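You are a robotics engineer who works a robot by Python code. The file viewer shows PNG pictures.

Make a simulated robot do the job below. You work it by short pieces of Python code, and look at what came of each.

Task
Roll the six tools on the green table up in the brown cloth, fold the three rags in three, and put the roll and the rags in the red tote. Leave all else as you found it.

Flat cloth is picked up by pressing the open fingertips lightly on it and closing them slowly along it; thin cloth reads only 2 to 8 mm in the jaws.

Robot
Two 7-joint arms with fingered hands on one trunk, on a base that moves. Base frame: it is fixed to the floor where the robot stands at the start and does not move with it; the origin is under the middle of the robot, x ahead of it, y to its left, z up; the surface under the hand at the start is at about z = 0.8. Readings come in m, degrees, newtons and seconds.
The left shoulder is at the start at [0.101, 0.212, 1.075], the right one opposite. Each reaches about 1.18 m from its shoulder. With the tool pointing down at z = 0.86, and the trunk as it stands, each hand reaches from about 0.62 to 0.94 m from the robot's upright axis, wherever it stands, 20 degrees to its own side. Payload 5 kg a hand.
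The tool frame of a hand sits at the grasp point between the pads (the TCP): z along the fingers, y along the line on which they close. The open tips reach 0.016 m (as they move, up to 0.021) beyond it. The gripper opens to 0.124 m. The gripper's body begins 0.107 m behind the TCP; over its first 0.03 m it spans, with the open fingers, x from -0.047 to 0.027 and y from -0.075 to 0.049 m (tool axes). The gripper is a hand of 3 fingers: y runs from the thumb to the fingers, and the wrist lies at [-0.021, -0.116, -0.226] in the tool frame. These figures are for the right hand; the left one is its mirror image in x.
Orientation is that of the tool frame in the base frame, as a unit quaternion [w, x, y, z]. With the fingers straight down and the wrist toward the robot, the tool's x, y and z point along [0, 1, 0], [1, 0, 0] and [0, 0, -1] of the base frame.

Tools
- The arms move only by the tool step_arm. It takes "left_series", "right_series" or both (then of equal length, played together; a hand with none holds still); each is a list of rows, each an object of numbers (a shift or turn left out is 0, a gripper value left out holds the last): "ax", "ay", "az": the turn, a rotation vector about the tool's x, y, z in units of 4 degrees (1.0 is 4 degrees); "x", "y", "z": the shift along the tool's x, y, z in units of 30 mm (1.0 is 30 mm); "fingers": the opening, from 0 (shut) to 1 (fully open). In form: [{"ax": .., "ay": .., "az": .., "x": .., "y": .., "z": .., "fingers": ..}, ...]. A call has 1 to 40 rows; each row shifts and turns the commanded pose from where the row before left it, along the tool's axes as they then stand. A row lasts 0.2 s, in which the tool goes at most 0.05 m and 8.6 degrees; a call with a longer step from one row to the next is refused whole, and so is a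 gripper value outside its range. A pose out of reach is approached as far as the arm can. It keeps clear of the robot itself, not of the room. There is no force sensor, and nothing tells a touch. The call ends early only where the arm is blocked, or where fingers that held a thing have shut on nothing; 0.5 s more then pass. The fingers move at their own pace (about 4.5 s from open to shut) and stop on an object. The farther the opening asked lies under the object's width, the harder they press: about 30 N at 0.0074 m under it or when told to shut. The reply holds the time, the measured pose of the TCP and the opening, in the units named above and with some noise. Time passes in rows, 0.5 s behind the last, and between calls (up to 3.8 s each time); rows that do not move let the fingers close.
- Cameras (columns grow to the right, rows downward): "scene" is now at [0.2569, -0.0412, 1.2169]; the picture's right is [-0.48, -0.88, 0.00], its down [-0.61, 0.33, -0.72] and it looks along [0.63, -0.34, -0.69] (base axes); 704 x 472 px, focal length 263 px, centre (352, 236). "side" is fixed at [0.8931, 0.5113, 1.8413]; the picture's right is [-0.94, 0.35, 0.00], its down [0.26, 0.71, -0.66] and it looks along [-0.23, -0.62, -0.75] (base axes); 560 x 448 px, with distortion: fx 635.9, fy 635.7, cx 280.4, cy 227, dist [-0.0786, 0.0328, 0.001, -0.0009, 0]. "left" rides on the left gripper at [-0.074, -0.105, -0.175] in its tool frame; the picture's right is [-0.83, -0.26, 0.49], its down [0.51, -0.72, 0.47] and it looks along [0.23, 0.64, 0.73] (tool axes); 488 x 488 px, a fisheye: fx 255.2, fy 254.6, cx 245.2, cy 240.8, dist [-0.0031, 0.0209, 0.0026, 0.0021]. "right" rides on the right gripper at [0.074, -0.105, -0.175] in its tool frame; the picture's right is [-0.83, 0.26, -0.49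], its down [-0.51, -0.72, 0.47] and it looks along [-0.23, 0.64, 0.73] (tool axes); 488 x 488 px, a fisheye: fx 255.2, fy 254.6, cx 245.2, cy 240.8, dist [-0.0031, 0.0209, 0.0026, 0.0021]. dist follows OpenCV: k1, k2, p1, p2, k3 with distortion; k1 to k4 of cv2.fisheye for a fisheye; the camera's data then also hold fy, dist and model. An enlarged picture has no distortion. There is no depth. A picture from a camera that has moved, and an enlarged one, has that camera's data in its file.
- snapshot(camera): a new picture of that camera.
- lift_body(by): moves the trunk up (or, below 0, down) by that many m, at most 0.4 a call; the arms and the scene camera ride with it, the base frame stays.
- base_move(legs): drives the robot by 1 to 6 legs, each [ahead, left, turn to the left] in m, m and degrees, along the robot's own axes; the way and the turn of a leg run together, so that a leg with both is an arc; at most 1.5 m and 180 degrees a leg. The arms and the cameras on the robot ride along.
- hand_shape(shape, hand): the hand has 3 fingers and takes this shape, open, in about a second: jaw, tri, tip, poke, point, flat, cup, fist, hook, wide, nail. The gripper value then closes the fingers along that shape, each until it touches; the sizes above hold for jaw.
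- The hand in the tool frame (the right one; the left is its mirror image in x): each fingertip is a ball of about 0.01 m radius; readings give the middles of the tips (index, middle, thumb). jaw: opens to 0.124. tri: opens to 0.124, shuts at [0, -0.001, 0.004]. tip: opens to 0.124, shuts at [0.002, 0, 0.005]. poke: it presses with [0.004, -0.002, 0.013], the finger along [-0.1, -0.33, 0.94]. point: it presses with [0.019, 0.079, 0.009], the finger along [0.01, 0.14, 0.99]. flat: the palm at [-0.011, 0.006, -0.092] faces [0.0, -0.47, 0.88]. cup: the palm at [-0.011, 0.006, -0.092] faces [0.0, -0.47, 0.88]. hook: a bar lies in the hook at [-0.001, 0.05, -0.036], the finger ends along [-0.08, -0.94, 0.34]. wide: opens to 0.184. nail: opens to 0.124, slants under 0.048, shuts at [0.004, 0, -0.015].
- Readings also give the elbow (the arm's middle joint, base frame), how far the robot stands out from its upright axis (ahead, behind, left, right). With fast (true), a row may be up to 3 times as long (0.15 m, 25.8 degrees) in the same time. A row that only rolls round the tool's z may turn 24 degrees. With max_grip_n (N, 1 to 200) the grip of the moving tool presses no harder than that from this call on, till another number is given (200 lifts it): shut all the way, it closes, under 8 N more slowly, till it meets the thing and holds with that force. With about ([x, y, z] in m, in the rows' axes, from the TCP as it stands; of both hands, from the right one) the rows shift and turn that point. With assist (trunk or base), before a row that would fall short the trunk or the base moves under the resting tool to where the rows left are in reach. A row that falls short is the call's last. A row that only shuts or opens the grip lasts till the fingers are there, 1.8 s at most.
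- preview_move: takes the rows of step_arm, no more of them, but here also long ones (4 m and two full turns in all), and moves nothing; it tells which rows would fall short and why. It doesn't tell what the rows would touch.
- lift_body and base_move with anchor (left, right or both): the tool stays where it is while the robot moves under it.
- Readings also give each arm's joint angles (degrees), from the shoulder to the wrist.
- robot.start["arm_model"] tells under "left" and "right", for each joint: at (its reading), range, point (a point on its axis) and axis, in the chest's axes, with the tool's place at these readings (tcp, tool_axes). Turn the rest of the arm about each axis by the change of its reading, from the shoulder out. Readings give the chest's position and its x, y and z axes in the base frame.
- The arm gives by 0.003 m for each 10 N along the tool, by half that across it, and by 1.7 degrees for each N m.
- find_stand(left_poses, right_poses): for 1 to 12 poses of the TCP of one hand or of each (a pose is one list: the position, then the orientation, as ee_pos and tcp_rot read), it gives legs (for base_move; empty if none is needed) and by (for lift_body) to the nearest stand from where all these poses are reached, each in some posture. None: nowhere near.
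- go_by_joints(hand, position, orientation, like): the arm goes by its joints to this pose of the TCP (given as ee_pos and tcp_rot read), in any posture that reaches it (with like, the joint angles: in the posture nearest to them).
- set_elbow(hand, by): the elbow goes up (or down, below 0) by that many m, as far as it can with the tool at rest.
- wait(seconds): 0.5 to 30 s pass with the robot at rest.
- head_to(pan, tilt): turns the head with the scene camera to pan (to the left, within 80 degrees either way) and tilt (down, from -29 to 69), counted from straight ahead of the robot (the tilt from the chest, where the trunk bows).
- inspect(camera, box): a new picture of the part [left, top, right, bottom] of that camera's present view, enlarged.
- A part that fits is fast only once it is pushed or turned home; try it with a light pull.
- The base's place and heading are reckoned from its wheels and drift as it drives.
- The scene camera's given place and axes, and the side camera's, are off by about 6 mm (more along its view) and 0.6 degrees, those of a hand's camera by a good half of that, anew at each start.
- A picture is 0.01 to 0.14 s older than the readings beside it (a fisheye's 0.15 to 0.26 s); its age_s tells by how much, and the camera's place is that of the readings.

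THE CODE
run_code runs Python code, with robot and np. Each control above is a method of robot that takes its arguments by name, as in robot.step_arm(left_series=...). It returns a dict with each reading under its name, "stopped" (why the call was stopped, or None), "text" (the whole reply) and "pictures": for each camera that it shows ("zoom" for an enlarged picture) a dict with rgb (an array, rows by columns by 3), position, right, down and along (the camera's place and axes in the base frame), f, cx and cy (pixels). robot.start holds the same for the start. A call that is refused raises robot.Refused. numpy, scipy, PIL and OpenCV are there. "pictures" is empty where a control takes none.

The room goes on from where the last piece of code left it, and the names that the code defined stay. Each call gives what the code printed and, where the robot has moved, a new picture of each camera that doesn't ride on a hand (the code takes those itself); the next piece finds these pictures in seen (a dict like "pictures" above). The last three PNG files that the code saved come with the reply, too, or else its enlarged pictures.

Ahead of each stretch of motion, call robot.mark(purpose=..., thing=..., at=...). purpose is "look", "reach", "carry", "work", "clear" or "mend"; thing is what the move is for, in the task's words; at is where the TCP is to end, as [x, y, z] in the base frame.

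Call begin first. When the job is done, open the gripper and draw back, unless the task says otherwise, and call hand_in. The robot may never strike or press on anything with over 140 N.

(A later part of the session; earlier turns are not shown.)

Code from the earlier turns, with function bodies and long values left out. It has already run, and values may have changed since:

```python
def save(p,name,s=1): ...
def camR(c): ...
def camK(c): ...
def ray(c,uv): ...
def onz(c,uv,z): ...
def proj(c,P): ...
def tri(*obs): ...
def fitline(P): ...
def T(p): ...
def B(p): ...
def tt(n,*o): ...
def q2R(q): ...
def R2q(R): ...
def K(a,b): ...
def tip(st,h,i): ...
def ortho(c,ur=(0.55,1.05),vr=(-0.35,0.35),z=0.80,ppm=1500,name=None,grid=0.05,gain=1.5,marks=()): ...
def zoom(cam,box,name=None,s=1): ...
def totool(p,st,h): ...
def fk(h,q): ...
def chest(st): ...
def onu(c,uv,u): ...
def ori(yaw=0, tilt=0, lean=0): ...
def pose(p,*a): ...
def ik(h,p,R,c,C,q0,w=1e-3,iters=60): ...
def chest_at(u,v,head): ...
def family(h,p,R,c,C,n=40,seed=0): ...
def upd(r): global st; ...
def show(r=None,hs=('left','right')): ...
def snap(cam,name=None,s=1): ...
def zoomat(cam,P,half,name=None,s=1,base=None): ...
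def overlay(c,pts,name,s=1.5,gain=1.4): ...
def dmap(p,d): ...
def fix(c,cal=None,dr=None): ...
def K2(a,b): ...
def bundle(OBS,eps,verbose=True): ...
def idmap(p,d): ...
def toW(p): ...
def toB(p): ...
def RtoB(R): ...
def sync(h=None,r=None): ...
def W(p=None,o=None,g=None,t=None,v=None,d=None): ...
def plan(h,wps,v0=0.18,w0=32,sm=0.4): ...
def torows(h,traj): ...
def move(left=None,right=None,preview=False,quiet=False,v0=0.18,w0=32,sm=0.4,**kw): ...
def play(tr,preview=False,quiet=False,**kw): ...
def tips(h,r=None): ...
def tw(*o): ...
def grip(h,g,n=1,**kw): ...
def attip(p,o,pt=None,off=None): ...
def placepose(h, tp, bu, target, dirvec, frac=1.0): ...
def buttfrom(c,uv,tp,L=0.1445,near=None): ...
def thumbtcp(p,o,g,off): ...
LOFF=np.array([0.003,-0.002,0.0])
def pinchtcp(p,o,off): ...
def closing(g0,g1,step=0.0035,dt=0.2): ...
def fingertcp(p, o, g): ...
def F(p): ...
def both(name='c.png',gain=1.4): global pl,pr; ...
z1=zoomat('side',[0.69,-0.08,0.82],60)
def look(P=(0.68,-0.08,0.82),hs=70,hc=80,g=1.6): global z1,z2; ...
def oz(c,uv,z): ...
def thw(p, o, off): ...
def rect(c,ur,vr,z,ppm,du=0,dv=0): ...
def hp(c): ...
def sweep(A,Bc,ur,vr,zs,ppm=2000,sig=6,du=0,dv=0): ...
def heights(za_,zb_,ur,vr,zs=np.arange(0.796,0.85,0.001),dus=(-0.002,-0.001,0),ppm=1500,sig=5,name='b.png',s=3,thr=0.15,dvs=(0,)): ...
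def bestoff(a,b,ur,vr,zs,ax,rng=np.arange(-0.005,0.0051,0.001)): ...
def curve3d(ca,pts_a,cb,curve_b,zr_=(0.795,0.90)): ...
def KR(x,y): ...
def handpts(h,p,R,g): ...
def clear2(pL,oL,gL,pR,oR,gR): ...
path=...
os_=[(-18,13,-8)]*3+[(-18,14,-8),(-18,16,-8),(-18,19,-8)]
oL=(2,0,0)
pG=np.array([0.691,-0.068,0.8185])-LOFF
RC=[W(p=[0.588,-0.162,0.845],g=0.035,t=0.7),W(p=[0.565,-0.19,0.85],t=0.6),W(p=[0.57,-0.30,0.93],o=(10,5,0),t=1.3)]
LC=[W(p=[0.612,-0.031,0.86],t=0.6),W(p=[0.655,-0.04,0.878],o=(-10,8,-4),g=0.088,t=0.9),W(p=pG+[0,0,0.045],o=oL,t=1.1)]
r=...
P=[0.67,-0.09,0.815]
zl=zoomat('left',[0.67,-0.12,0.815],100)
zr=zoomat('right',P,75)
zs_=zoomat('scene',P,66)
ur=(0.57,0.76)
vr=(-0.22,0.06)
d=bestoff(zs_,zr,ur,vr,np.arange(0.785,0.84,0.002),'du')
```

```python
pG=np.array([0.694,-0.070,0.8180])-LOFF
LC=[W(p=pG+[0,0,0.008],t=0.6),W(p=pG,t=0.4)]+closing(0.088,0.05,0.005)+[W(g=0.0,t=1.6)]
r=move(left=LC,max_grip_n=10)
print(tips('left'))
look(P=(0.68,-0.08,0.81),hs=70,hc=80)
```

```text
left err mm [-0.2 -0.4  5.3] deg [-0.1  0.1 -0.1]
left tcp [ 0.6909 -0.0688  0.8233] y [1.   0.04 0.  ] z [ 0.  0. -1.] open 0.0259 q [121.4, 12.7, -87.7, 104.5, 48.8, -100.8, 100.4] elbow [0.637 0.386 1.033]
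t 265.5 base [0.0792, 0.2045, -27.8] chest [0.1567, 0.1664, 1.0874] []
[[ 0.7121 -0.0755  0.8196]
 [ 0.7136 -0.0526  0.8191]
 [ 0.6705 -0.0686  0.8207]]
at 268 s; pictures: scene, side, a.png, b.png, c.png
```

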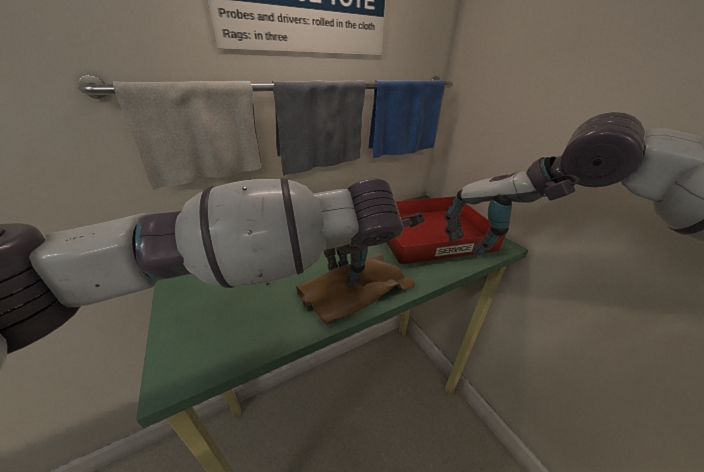

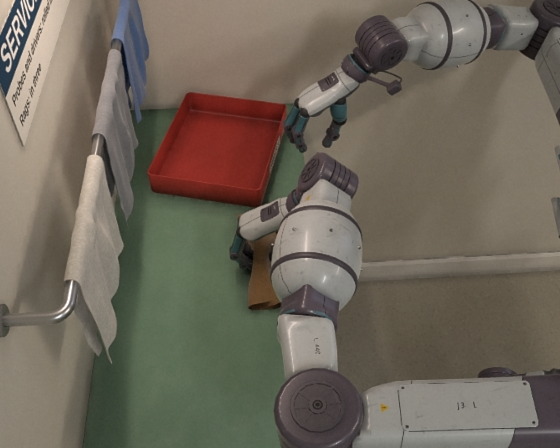

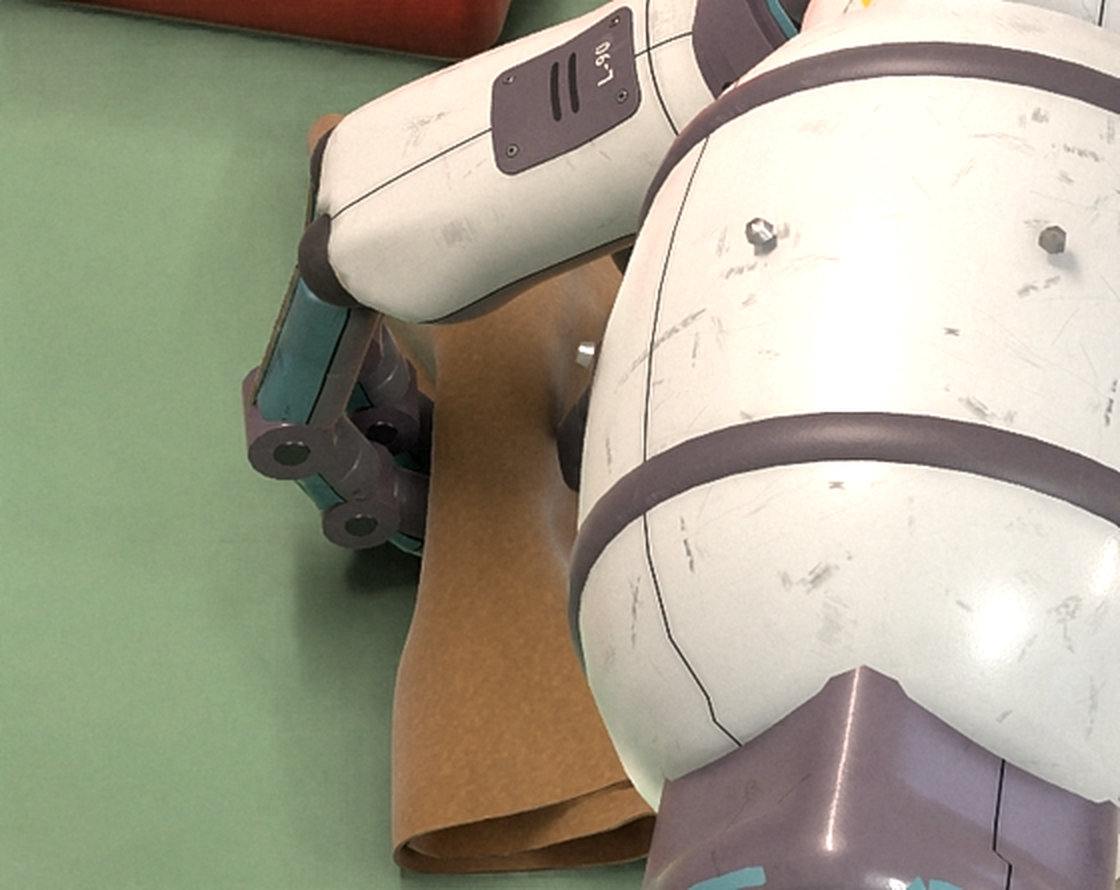

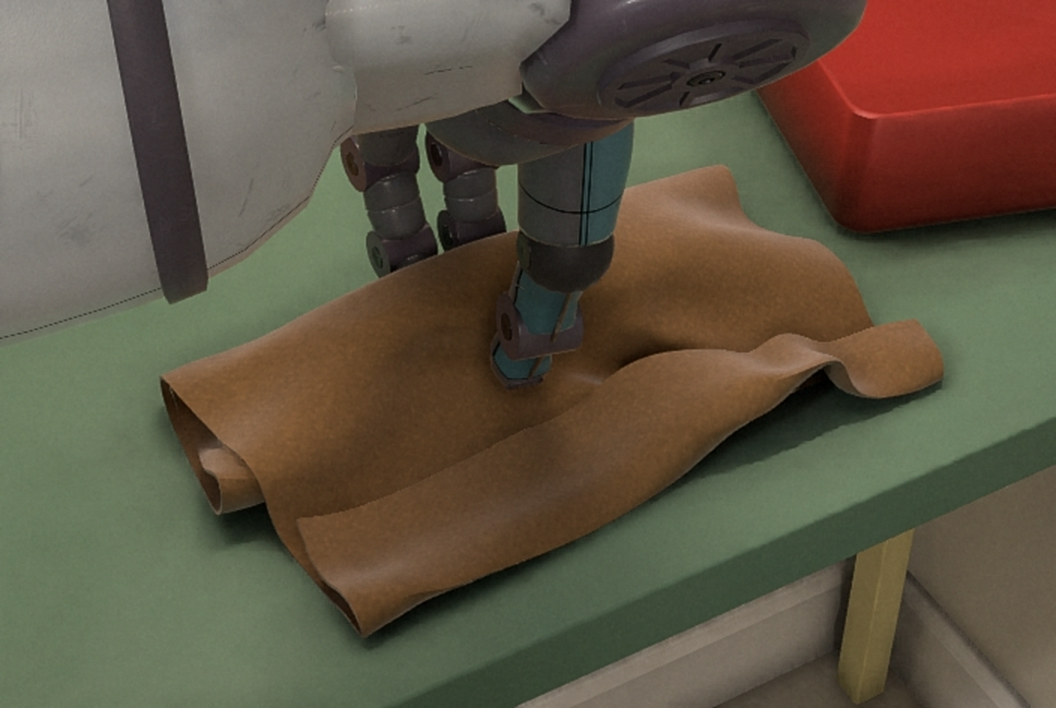

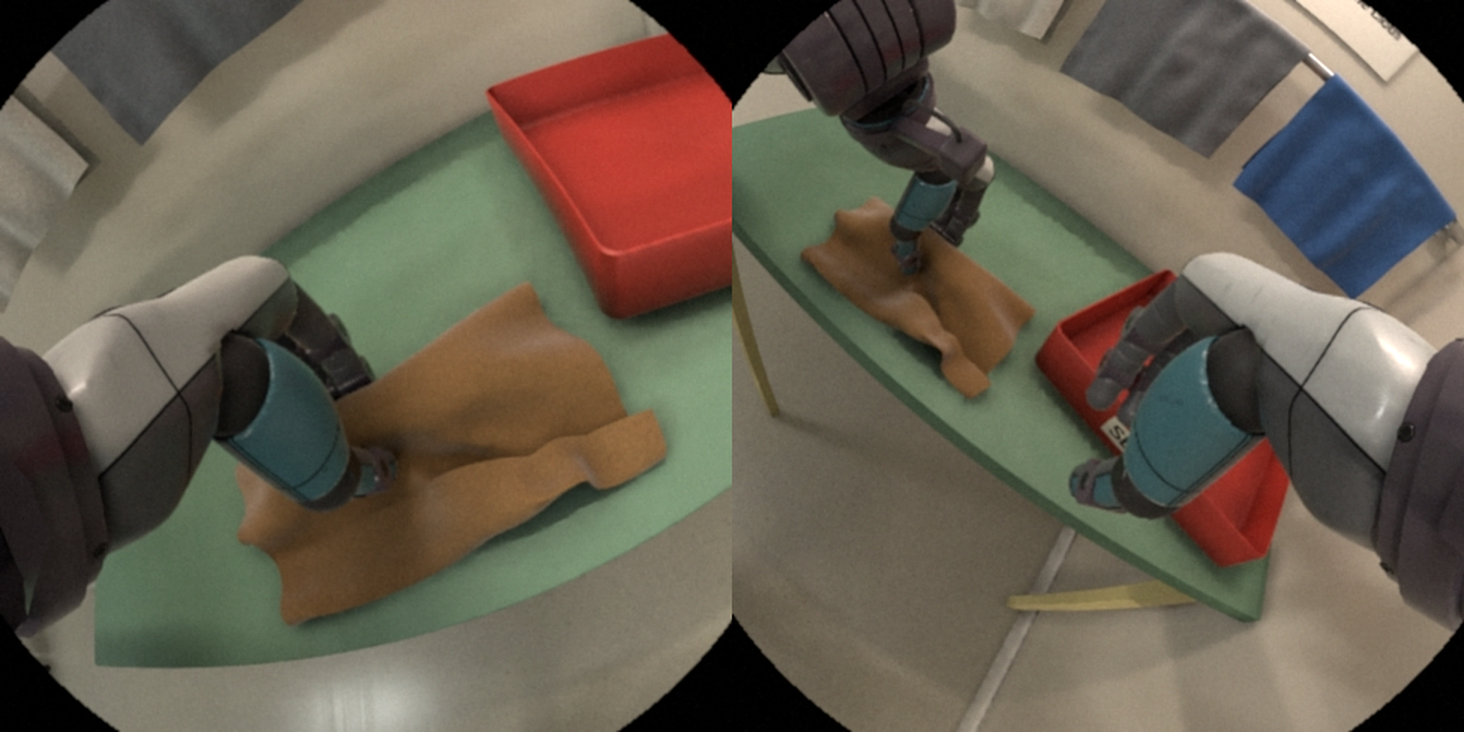

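```python
robot.mark(purpose="work",thing="roll of tools in the brown cloth",at=F([0.70,-0.068,0.87]))
r=move(left=[W(p=[0.692,-0.068,0.835],t=0.6),W(p=[0.70,-0.068,0.868],t=0.8)])
print(tips('left'))
look(P=(0.68,-0.08,0.84),hs=80,hc=85)
```

```text
left err mm [-1.  -0.6  1.2] deg [ 0.1  0.1 -0. ]
left tcp [ 0.6991 -0.0689  0.8692] y [ 1.    0.03 -0.  ] z [-0.  0. -1.] open 0.0213 q [124.1, 12.6, -84.9, 103.6, 51.9, -102.4, 98.1] elbow [0.638 0.385 1.058]
t 269.7 base [0.0792, 0.2045, -27.8] chest [0.157, 0.1661, 1.088] []
[[ 0.7194 -0.0771  0.8636]
 [ 0.7194 -0.0533  0.8638]
 [ 0.678  -0.0698  0.866 ]]
at 272 s; pictures: scene, side, a.png, b.png, c.png
```

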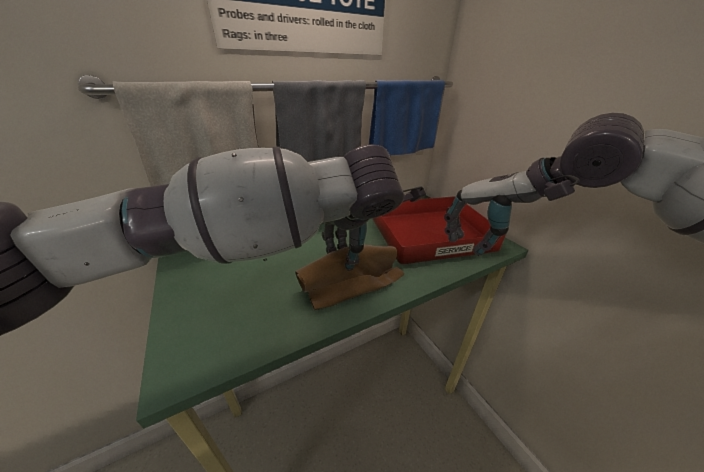

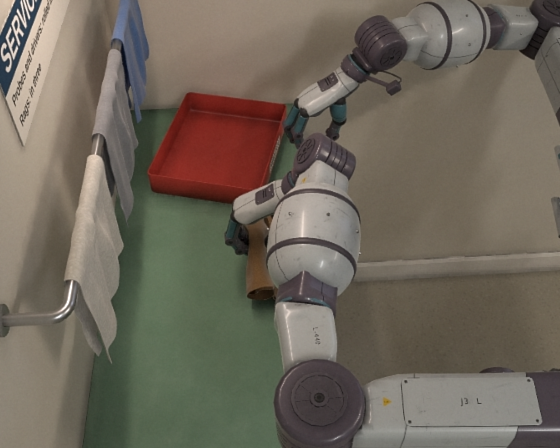

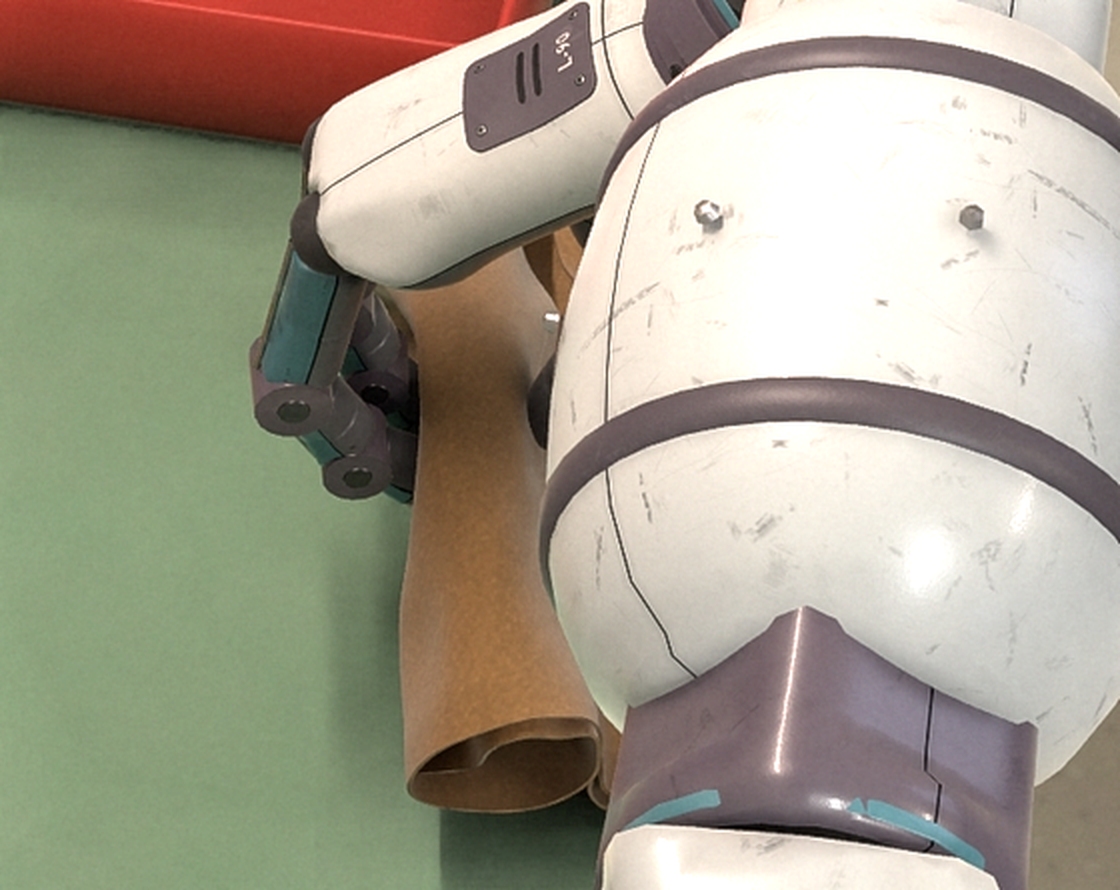

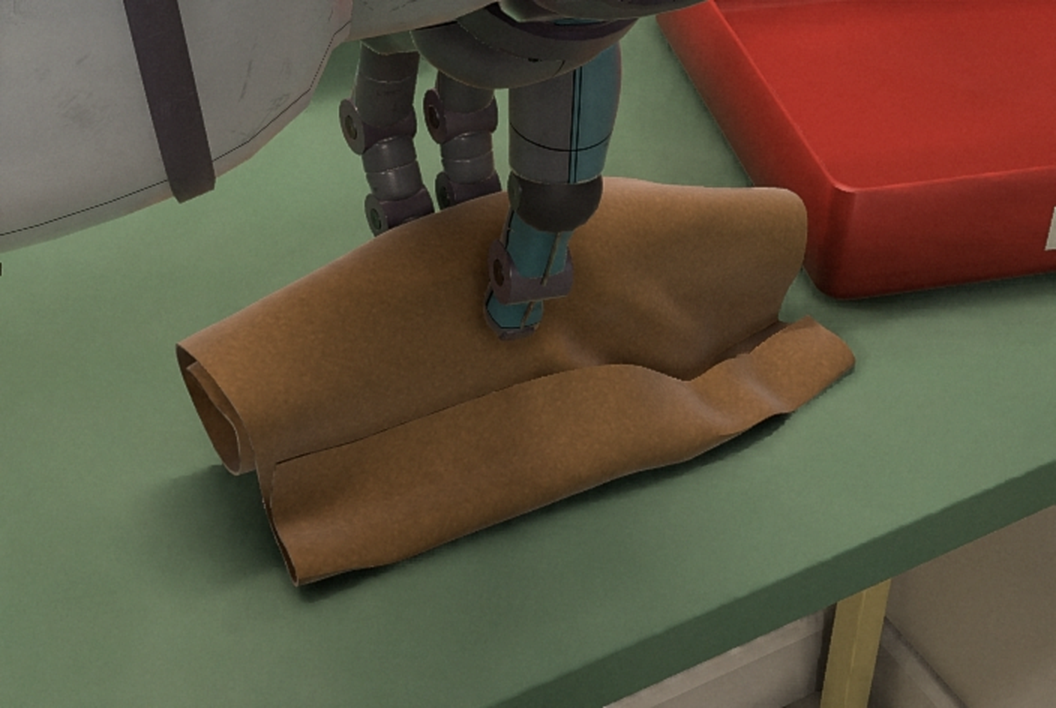

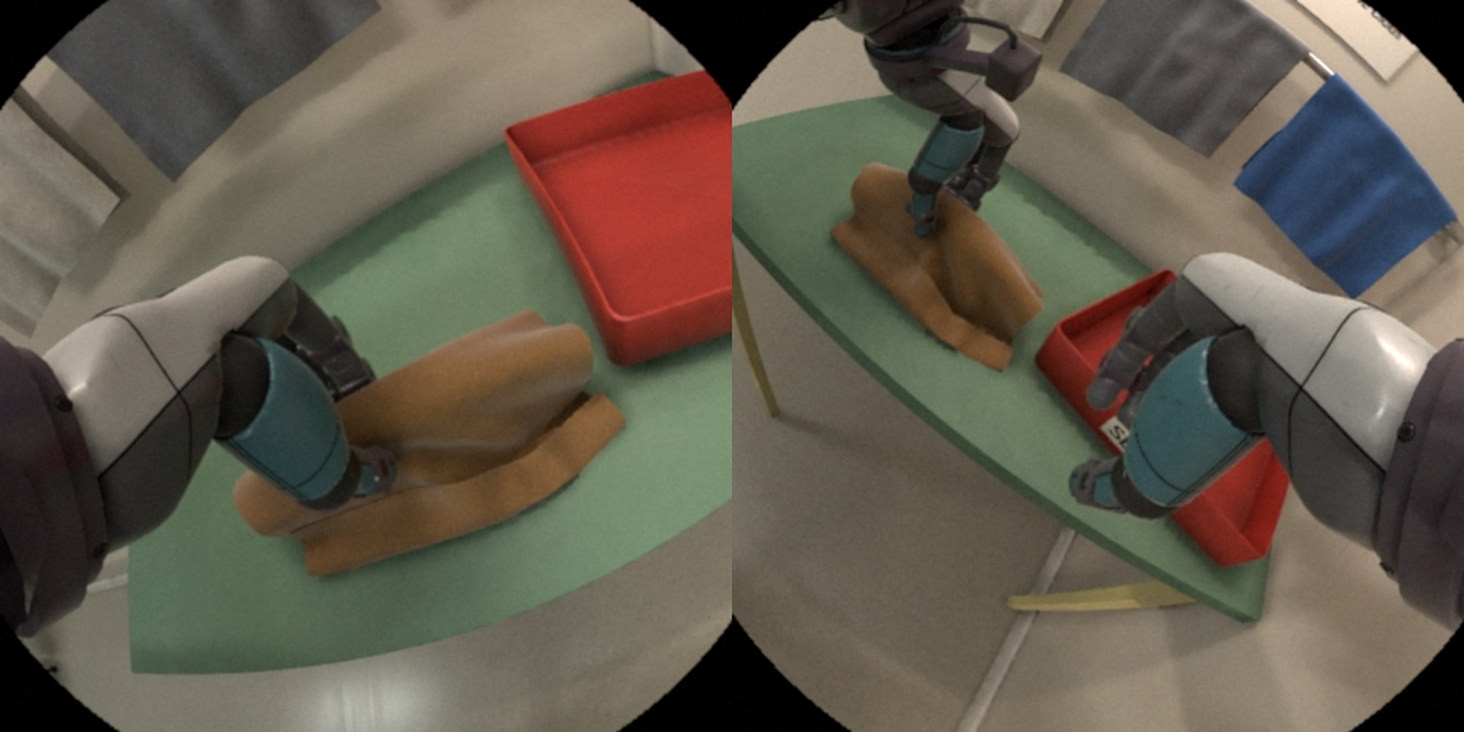

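```python
r=move(left=[W(p=[0.715,-0.068,0.905],t=0.6),W(p=[0.76,-0.068,0.938],t=0.8)])
print(tips('left'))
look(P=(0.75,-0.08,0.88),hs=90,hc=90)
```

```text
left err mm [-0.7 -0.5  0.9] deg [-0.1 -0.1  0. ]
left tcp [ 0.7594 -0.0689  0.9389] y [1.   0.03 0.  ] z [ 0. -0. -1.] open 0.0213 q [131.1, 13.0, -84.6, 95.4, 57.6, -98.3, 91.2] elbow [0.637 0.389 1.115]
t 277.7 base [0.0792, 0.2045, -27.8] chest [0.1572, 0.166, 1.0875] []
[[ 0.7797 -0.0771  0.9333]
 [ 0.7798 -0.0533  0.9335]
 [ 0.7389 -0.0696  0.9361]]
at 280 s; pictures: scene, side, a.png, b.png, c.png
```

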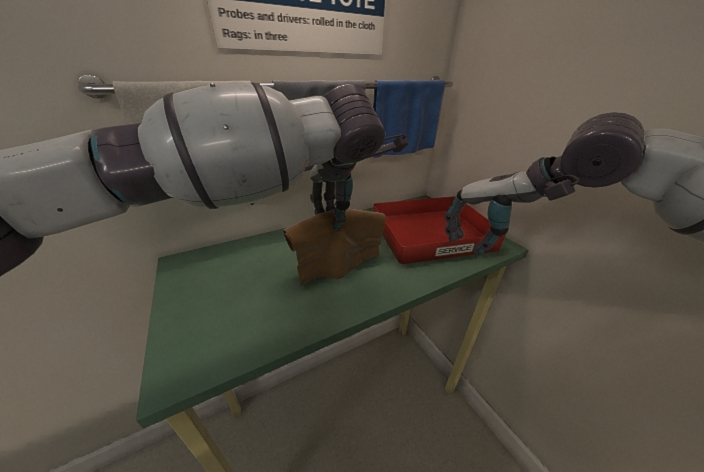

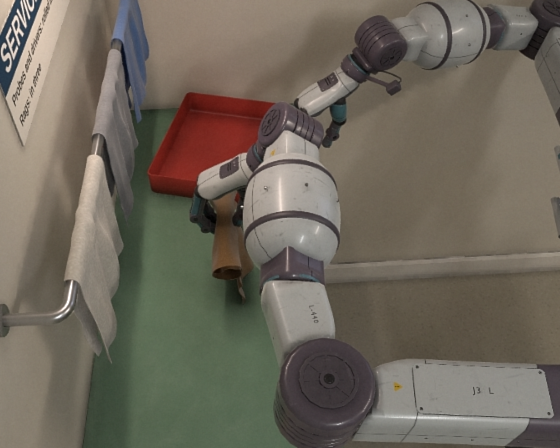

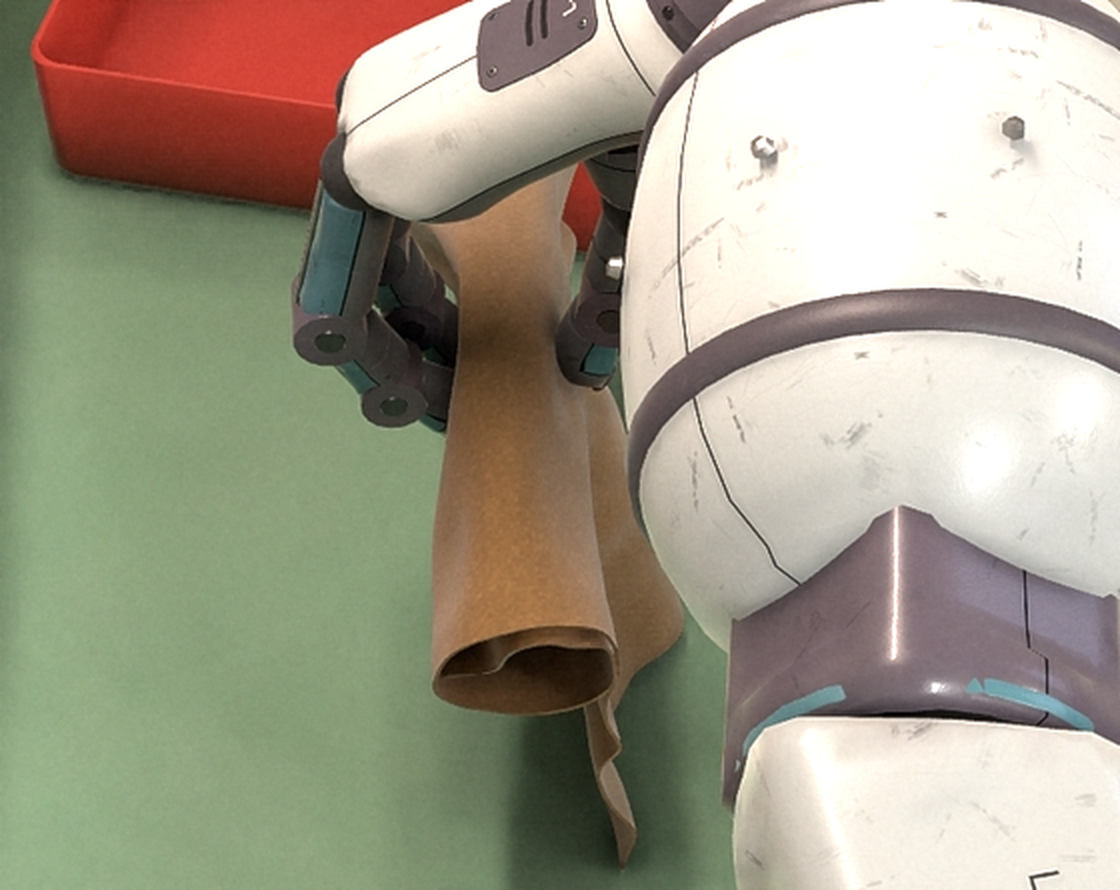

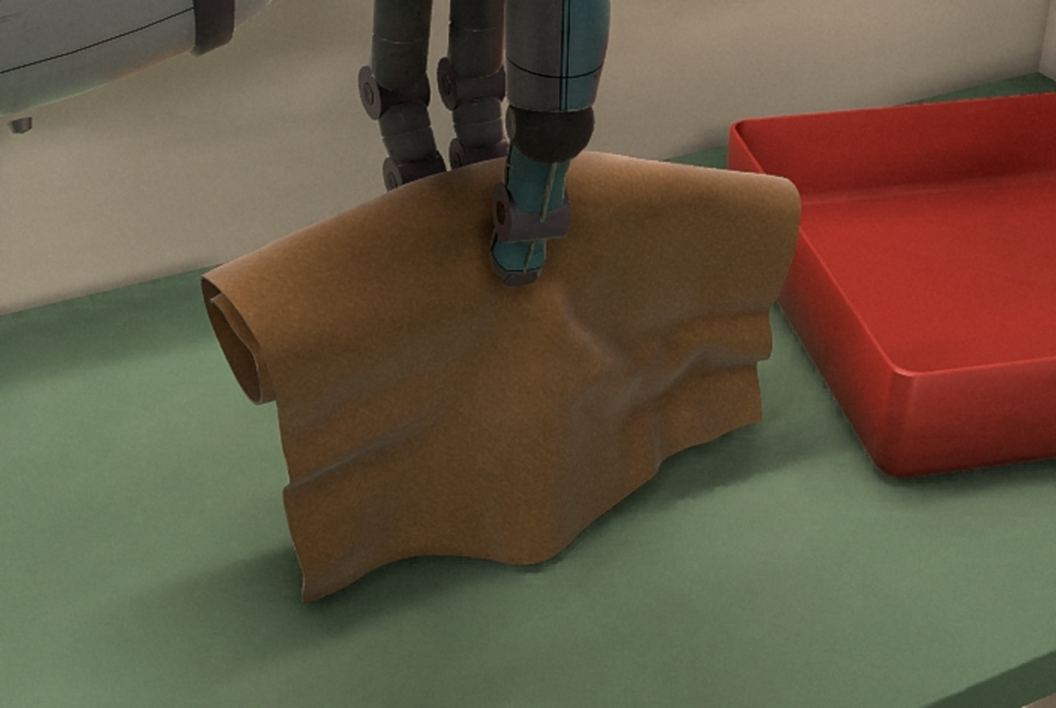

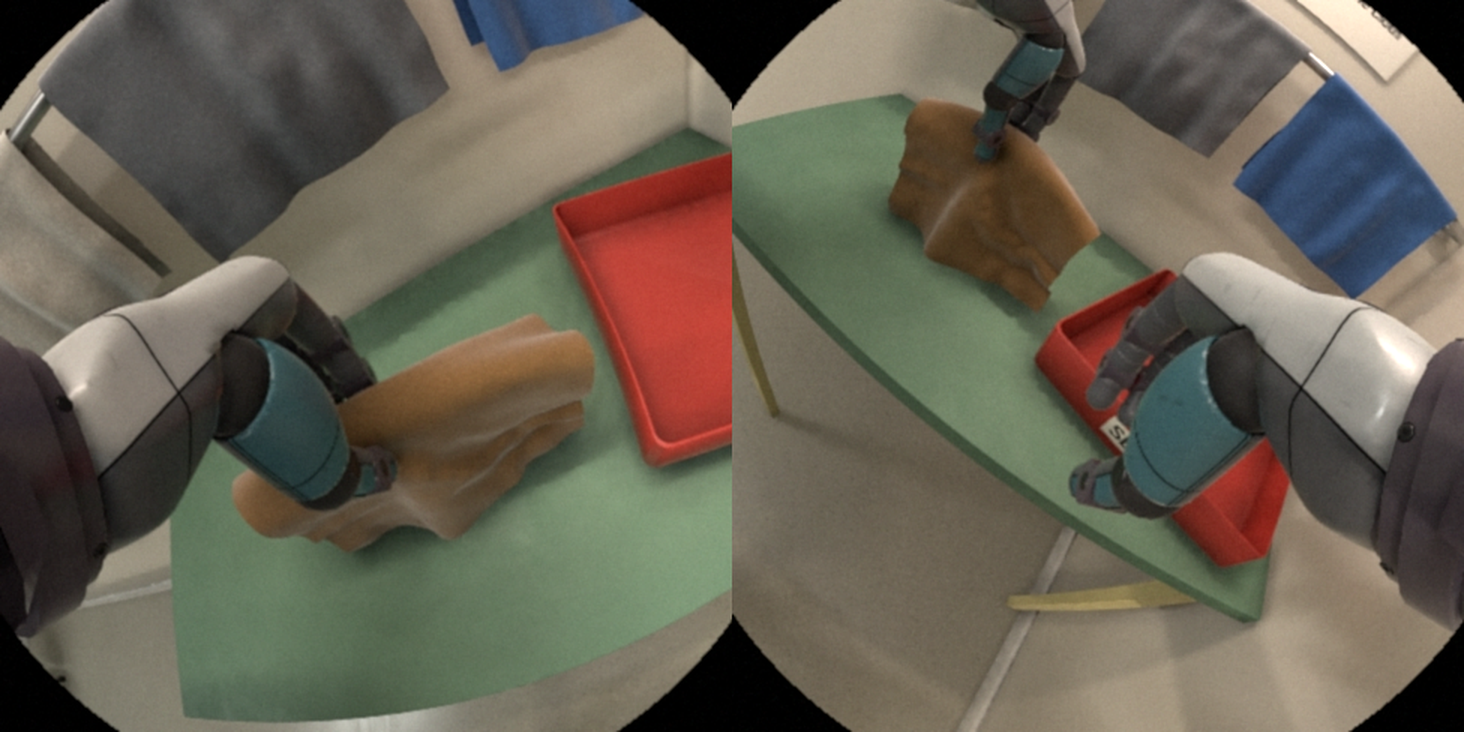

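```python
robot.mark(purpose="work",thing="roll of tools in the brown cloth",at=F([0.665,-0.068,0.83]))
LC=[W(p=[0.79,-0.068,0.938],t=0.5),W(p=[0.745,-0.068,0.912],o=(0,-3,0),t=0.7),W(p=[0.70,-0.068,0.878],o=(0,-10,0),t=0.8),W(p=[0.668,-0.068,0.848],o=(0,-18,0),t=0.7)]
LD=[W(p=[0.662,-0.068,0.835],o=(0,-24,0),t=0.5),W(p=[0.668,-0.068,0.830],o=(0,-30,0),t=0.4)]
r=move(left=LC+LD,preview=True)
if 'every row is in reach' in r['text']:
    r=move(left=LC)
    print(tips('left'))
    look(P=(0.69,-0.08,0.82),hs=80,hc=85)
```

```text
20 rows; every row is in reach
left fingertips at the last pose, as now bent (base frame): [[0.632, -0.27, 0.817], [0.639, -0.247, 0.816], [0.602, -0.252, 0.838]]
left err mm [-0.3 -1.2  0.7] deg [-0.1 -0.2 -0. ]
left tcp [ 0.6679 -0.0695  0.8487] y [ 0.95 -0.   -0.31] z [-0.31 -0.   -0.95] open 0.0213 q [123.1, 13.5, -83.0, 98.8, 68.3, -98.1, 93.6] elbow [0.638 0.393 1.05 ]
t 283.4 base [0.0792, 0.2045, -27.8] chest [0.1571, 0.166, 1.0876] []
[[ 0.6851 -0.0785  0.8372]
 [ 0.686  -0.0547  0.8371]
 [ 0.6474 -0.0696  0.8523]]
at 285 s; pictures: scene, side, a.png, b.png, c.png
```

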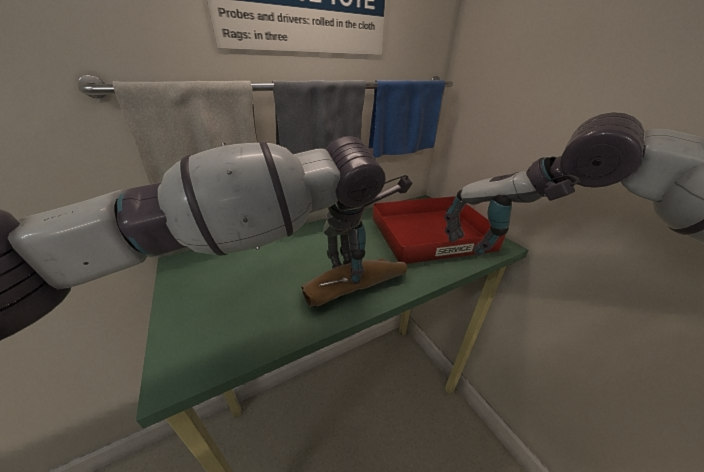

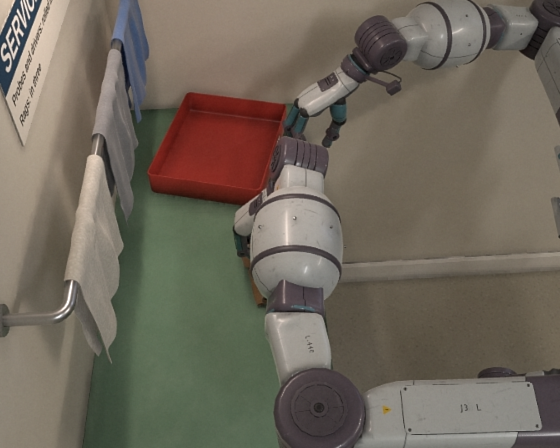

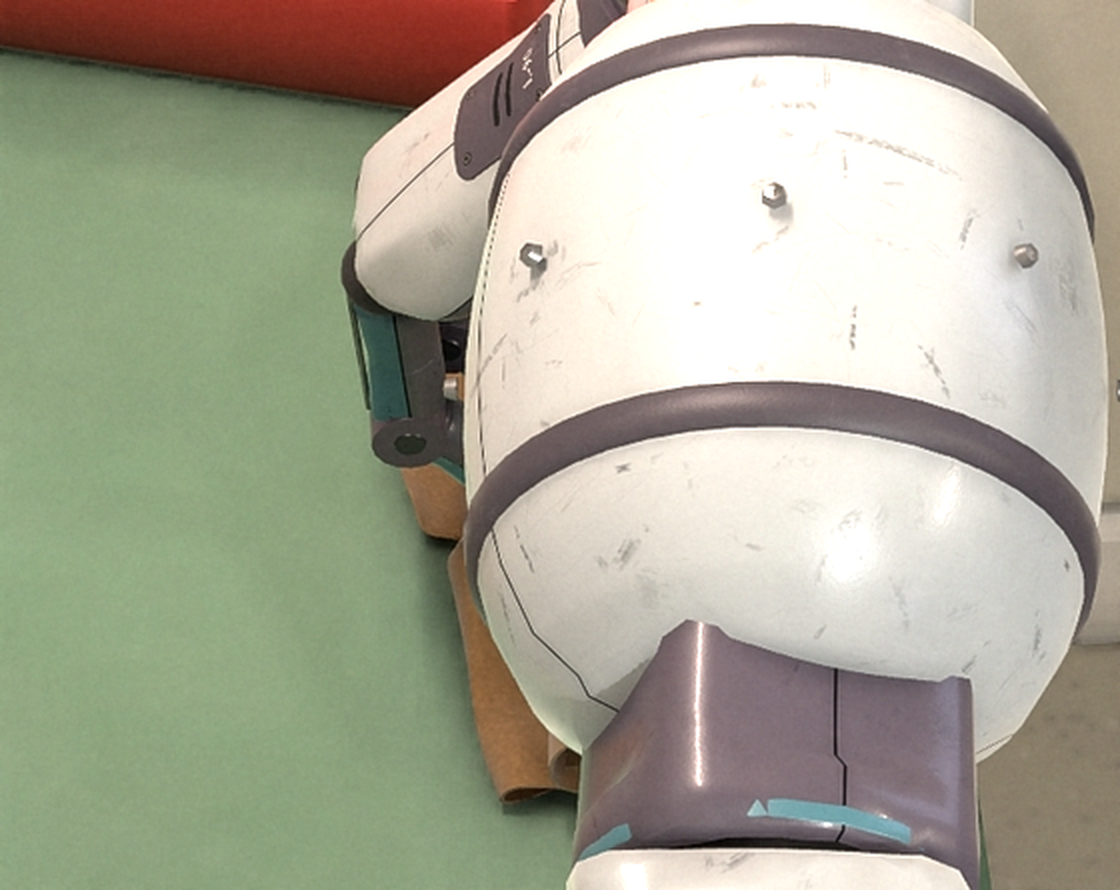

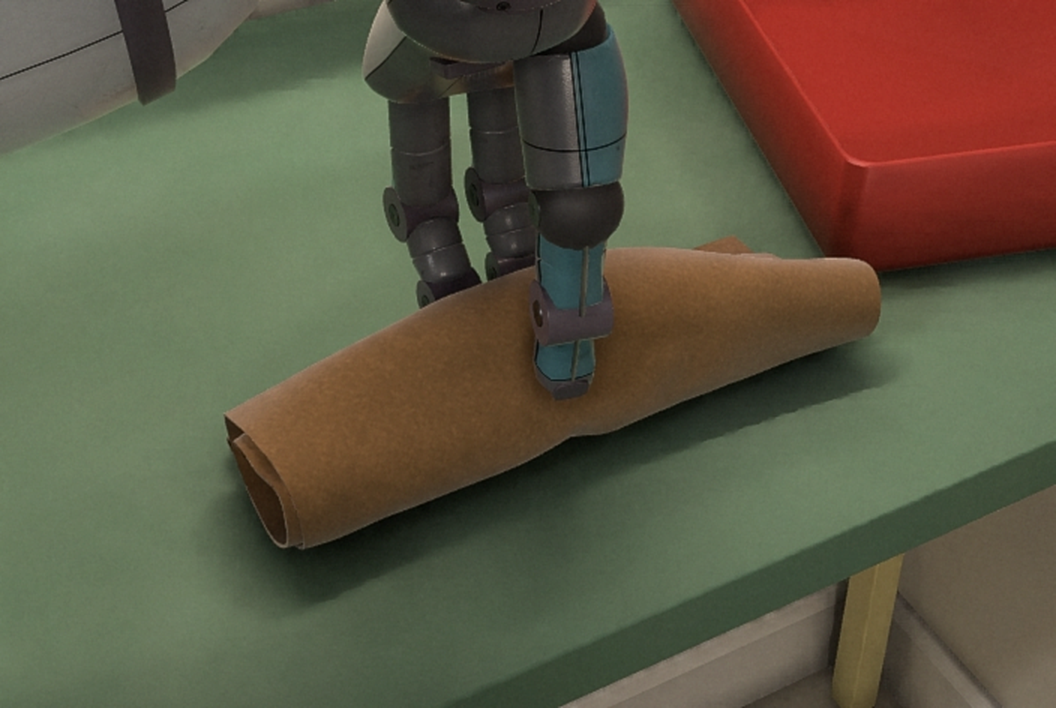

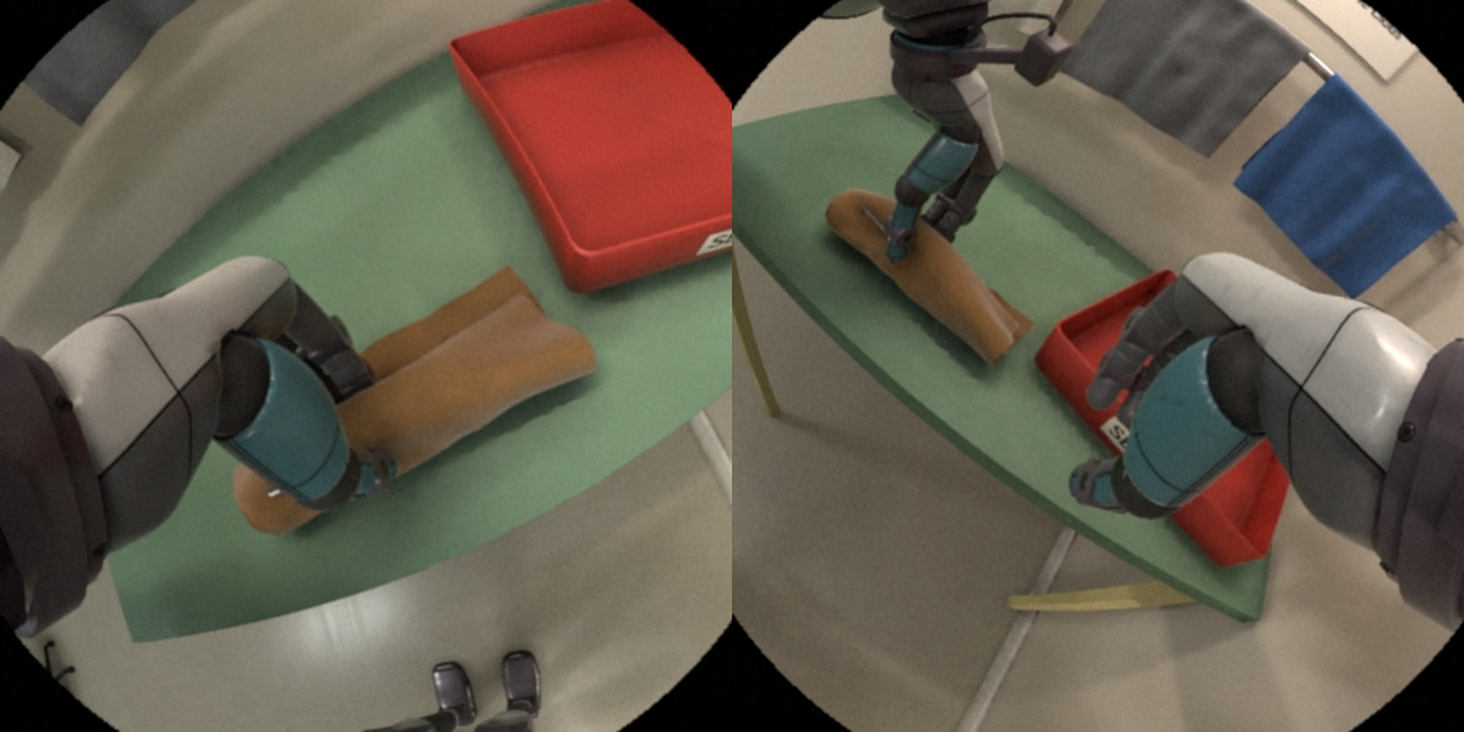

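```python
za=zoomat('scene',[0.665,-0.03,0.835],59); save(np.clip(za['rgb']*1.9,0,255).astype(np.uint8),'a.png',1.6)
zc=zoomat('left',[0.66,-0.02,0.84],45); zd=zoomat('right',[0.665,-0.03,0.84],42)
save(np.clip(np.hstack([zc['rgb'],zd['rgb']])*2.0,0,255).astype(np.uint8),'b.png',1.5)
print(za.get('age_s'),zc.get('age_s'))
```

```text
0.03 0.194
at 290 s; pictures: a.png, b.png
```

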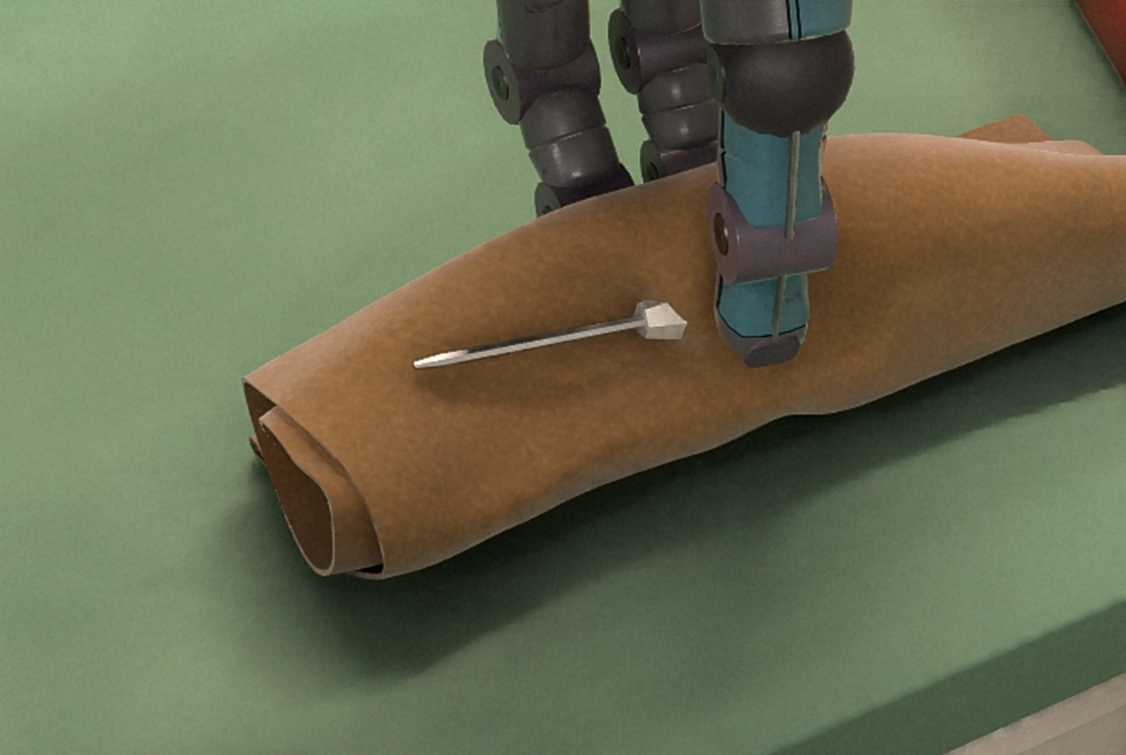

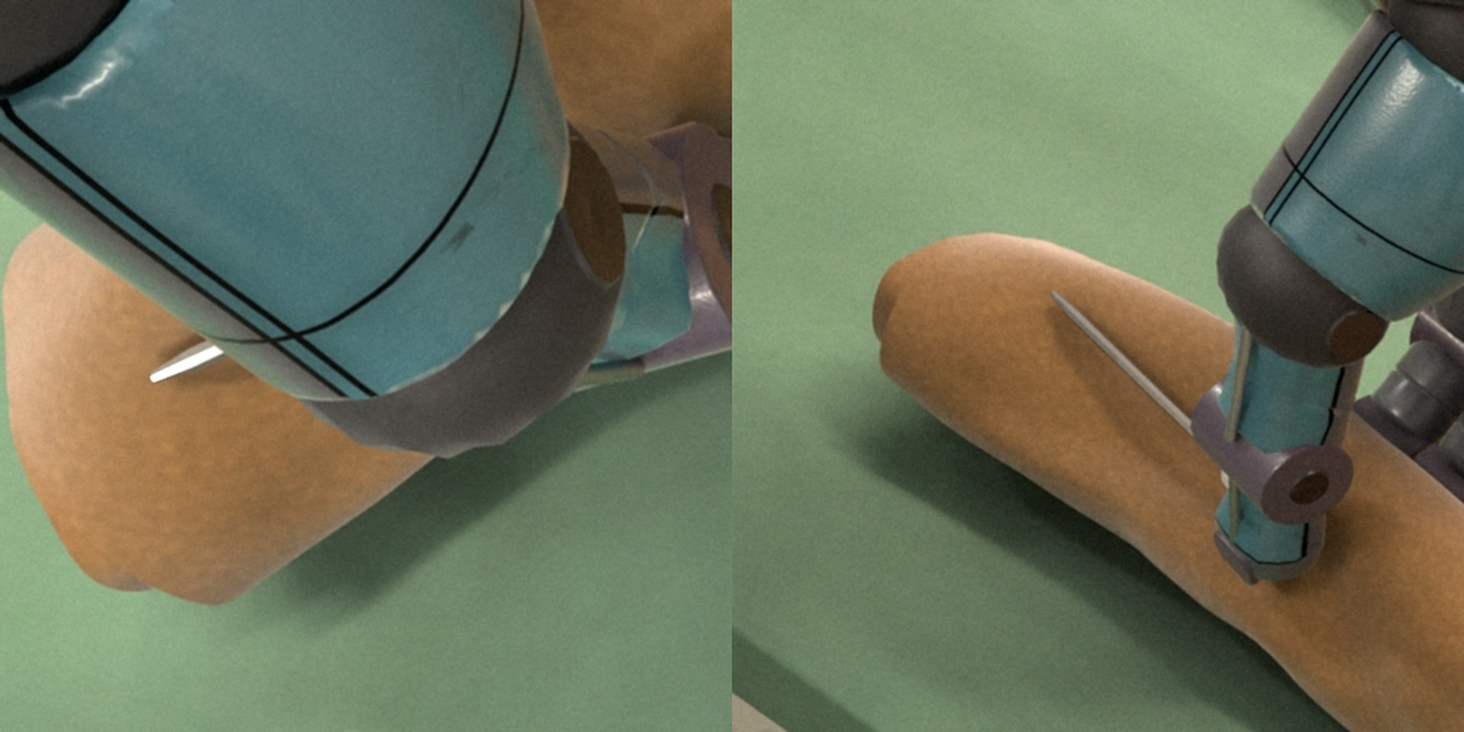

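```python
robot.mark(purpose="work",thing="roll of tools in the brown cloth",at=F([0.664,-0.068,0.83]))
LD=[W(p=[0.664,-0.068,0.830],o=(0,-18,0),t=0.6),W(p=[0.664,-0.068,0.834],o=(0,-14,0),g=0.05,t=0.7),W(p=[0.664,-0.068,0.838],o=(0,-10,0),t=0.6)]
r=move(left=LD)
print(tips('left'))
look(P=(0.67,-0.06,0.82),hs=80,hc=70)
```

```text
left err mm [-0.1 -0.3  1.3] deg [-0.  -0.2  0. ]
left tcp [ 0.6641 -0.0686  0.8393] y [ 0.98 -0.   -0.17] z [-0.17 -0.   -0.98] open 0.0511 q [123.3, 13.4, -85.7, 103.5, 60.9, -98.7, 98.0] elbow [0.639 0.392 1.05 ]
t 293.2 base [0.0792, 0.2045, -27.8] chest [0.157, 0.1661, 1.0876] []
[[ 0.6977 -0.0776  0.829 ]
 [ 0.6972 -0.0529  0.8285]
 [ 0.628  -0.068   0.8422]]
at 293 s; pictures: scene, side, a.png, b.png, c.png
```

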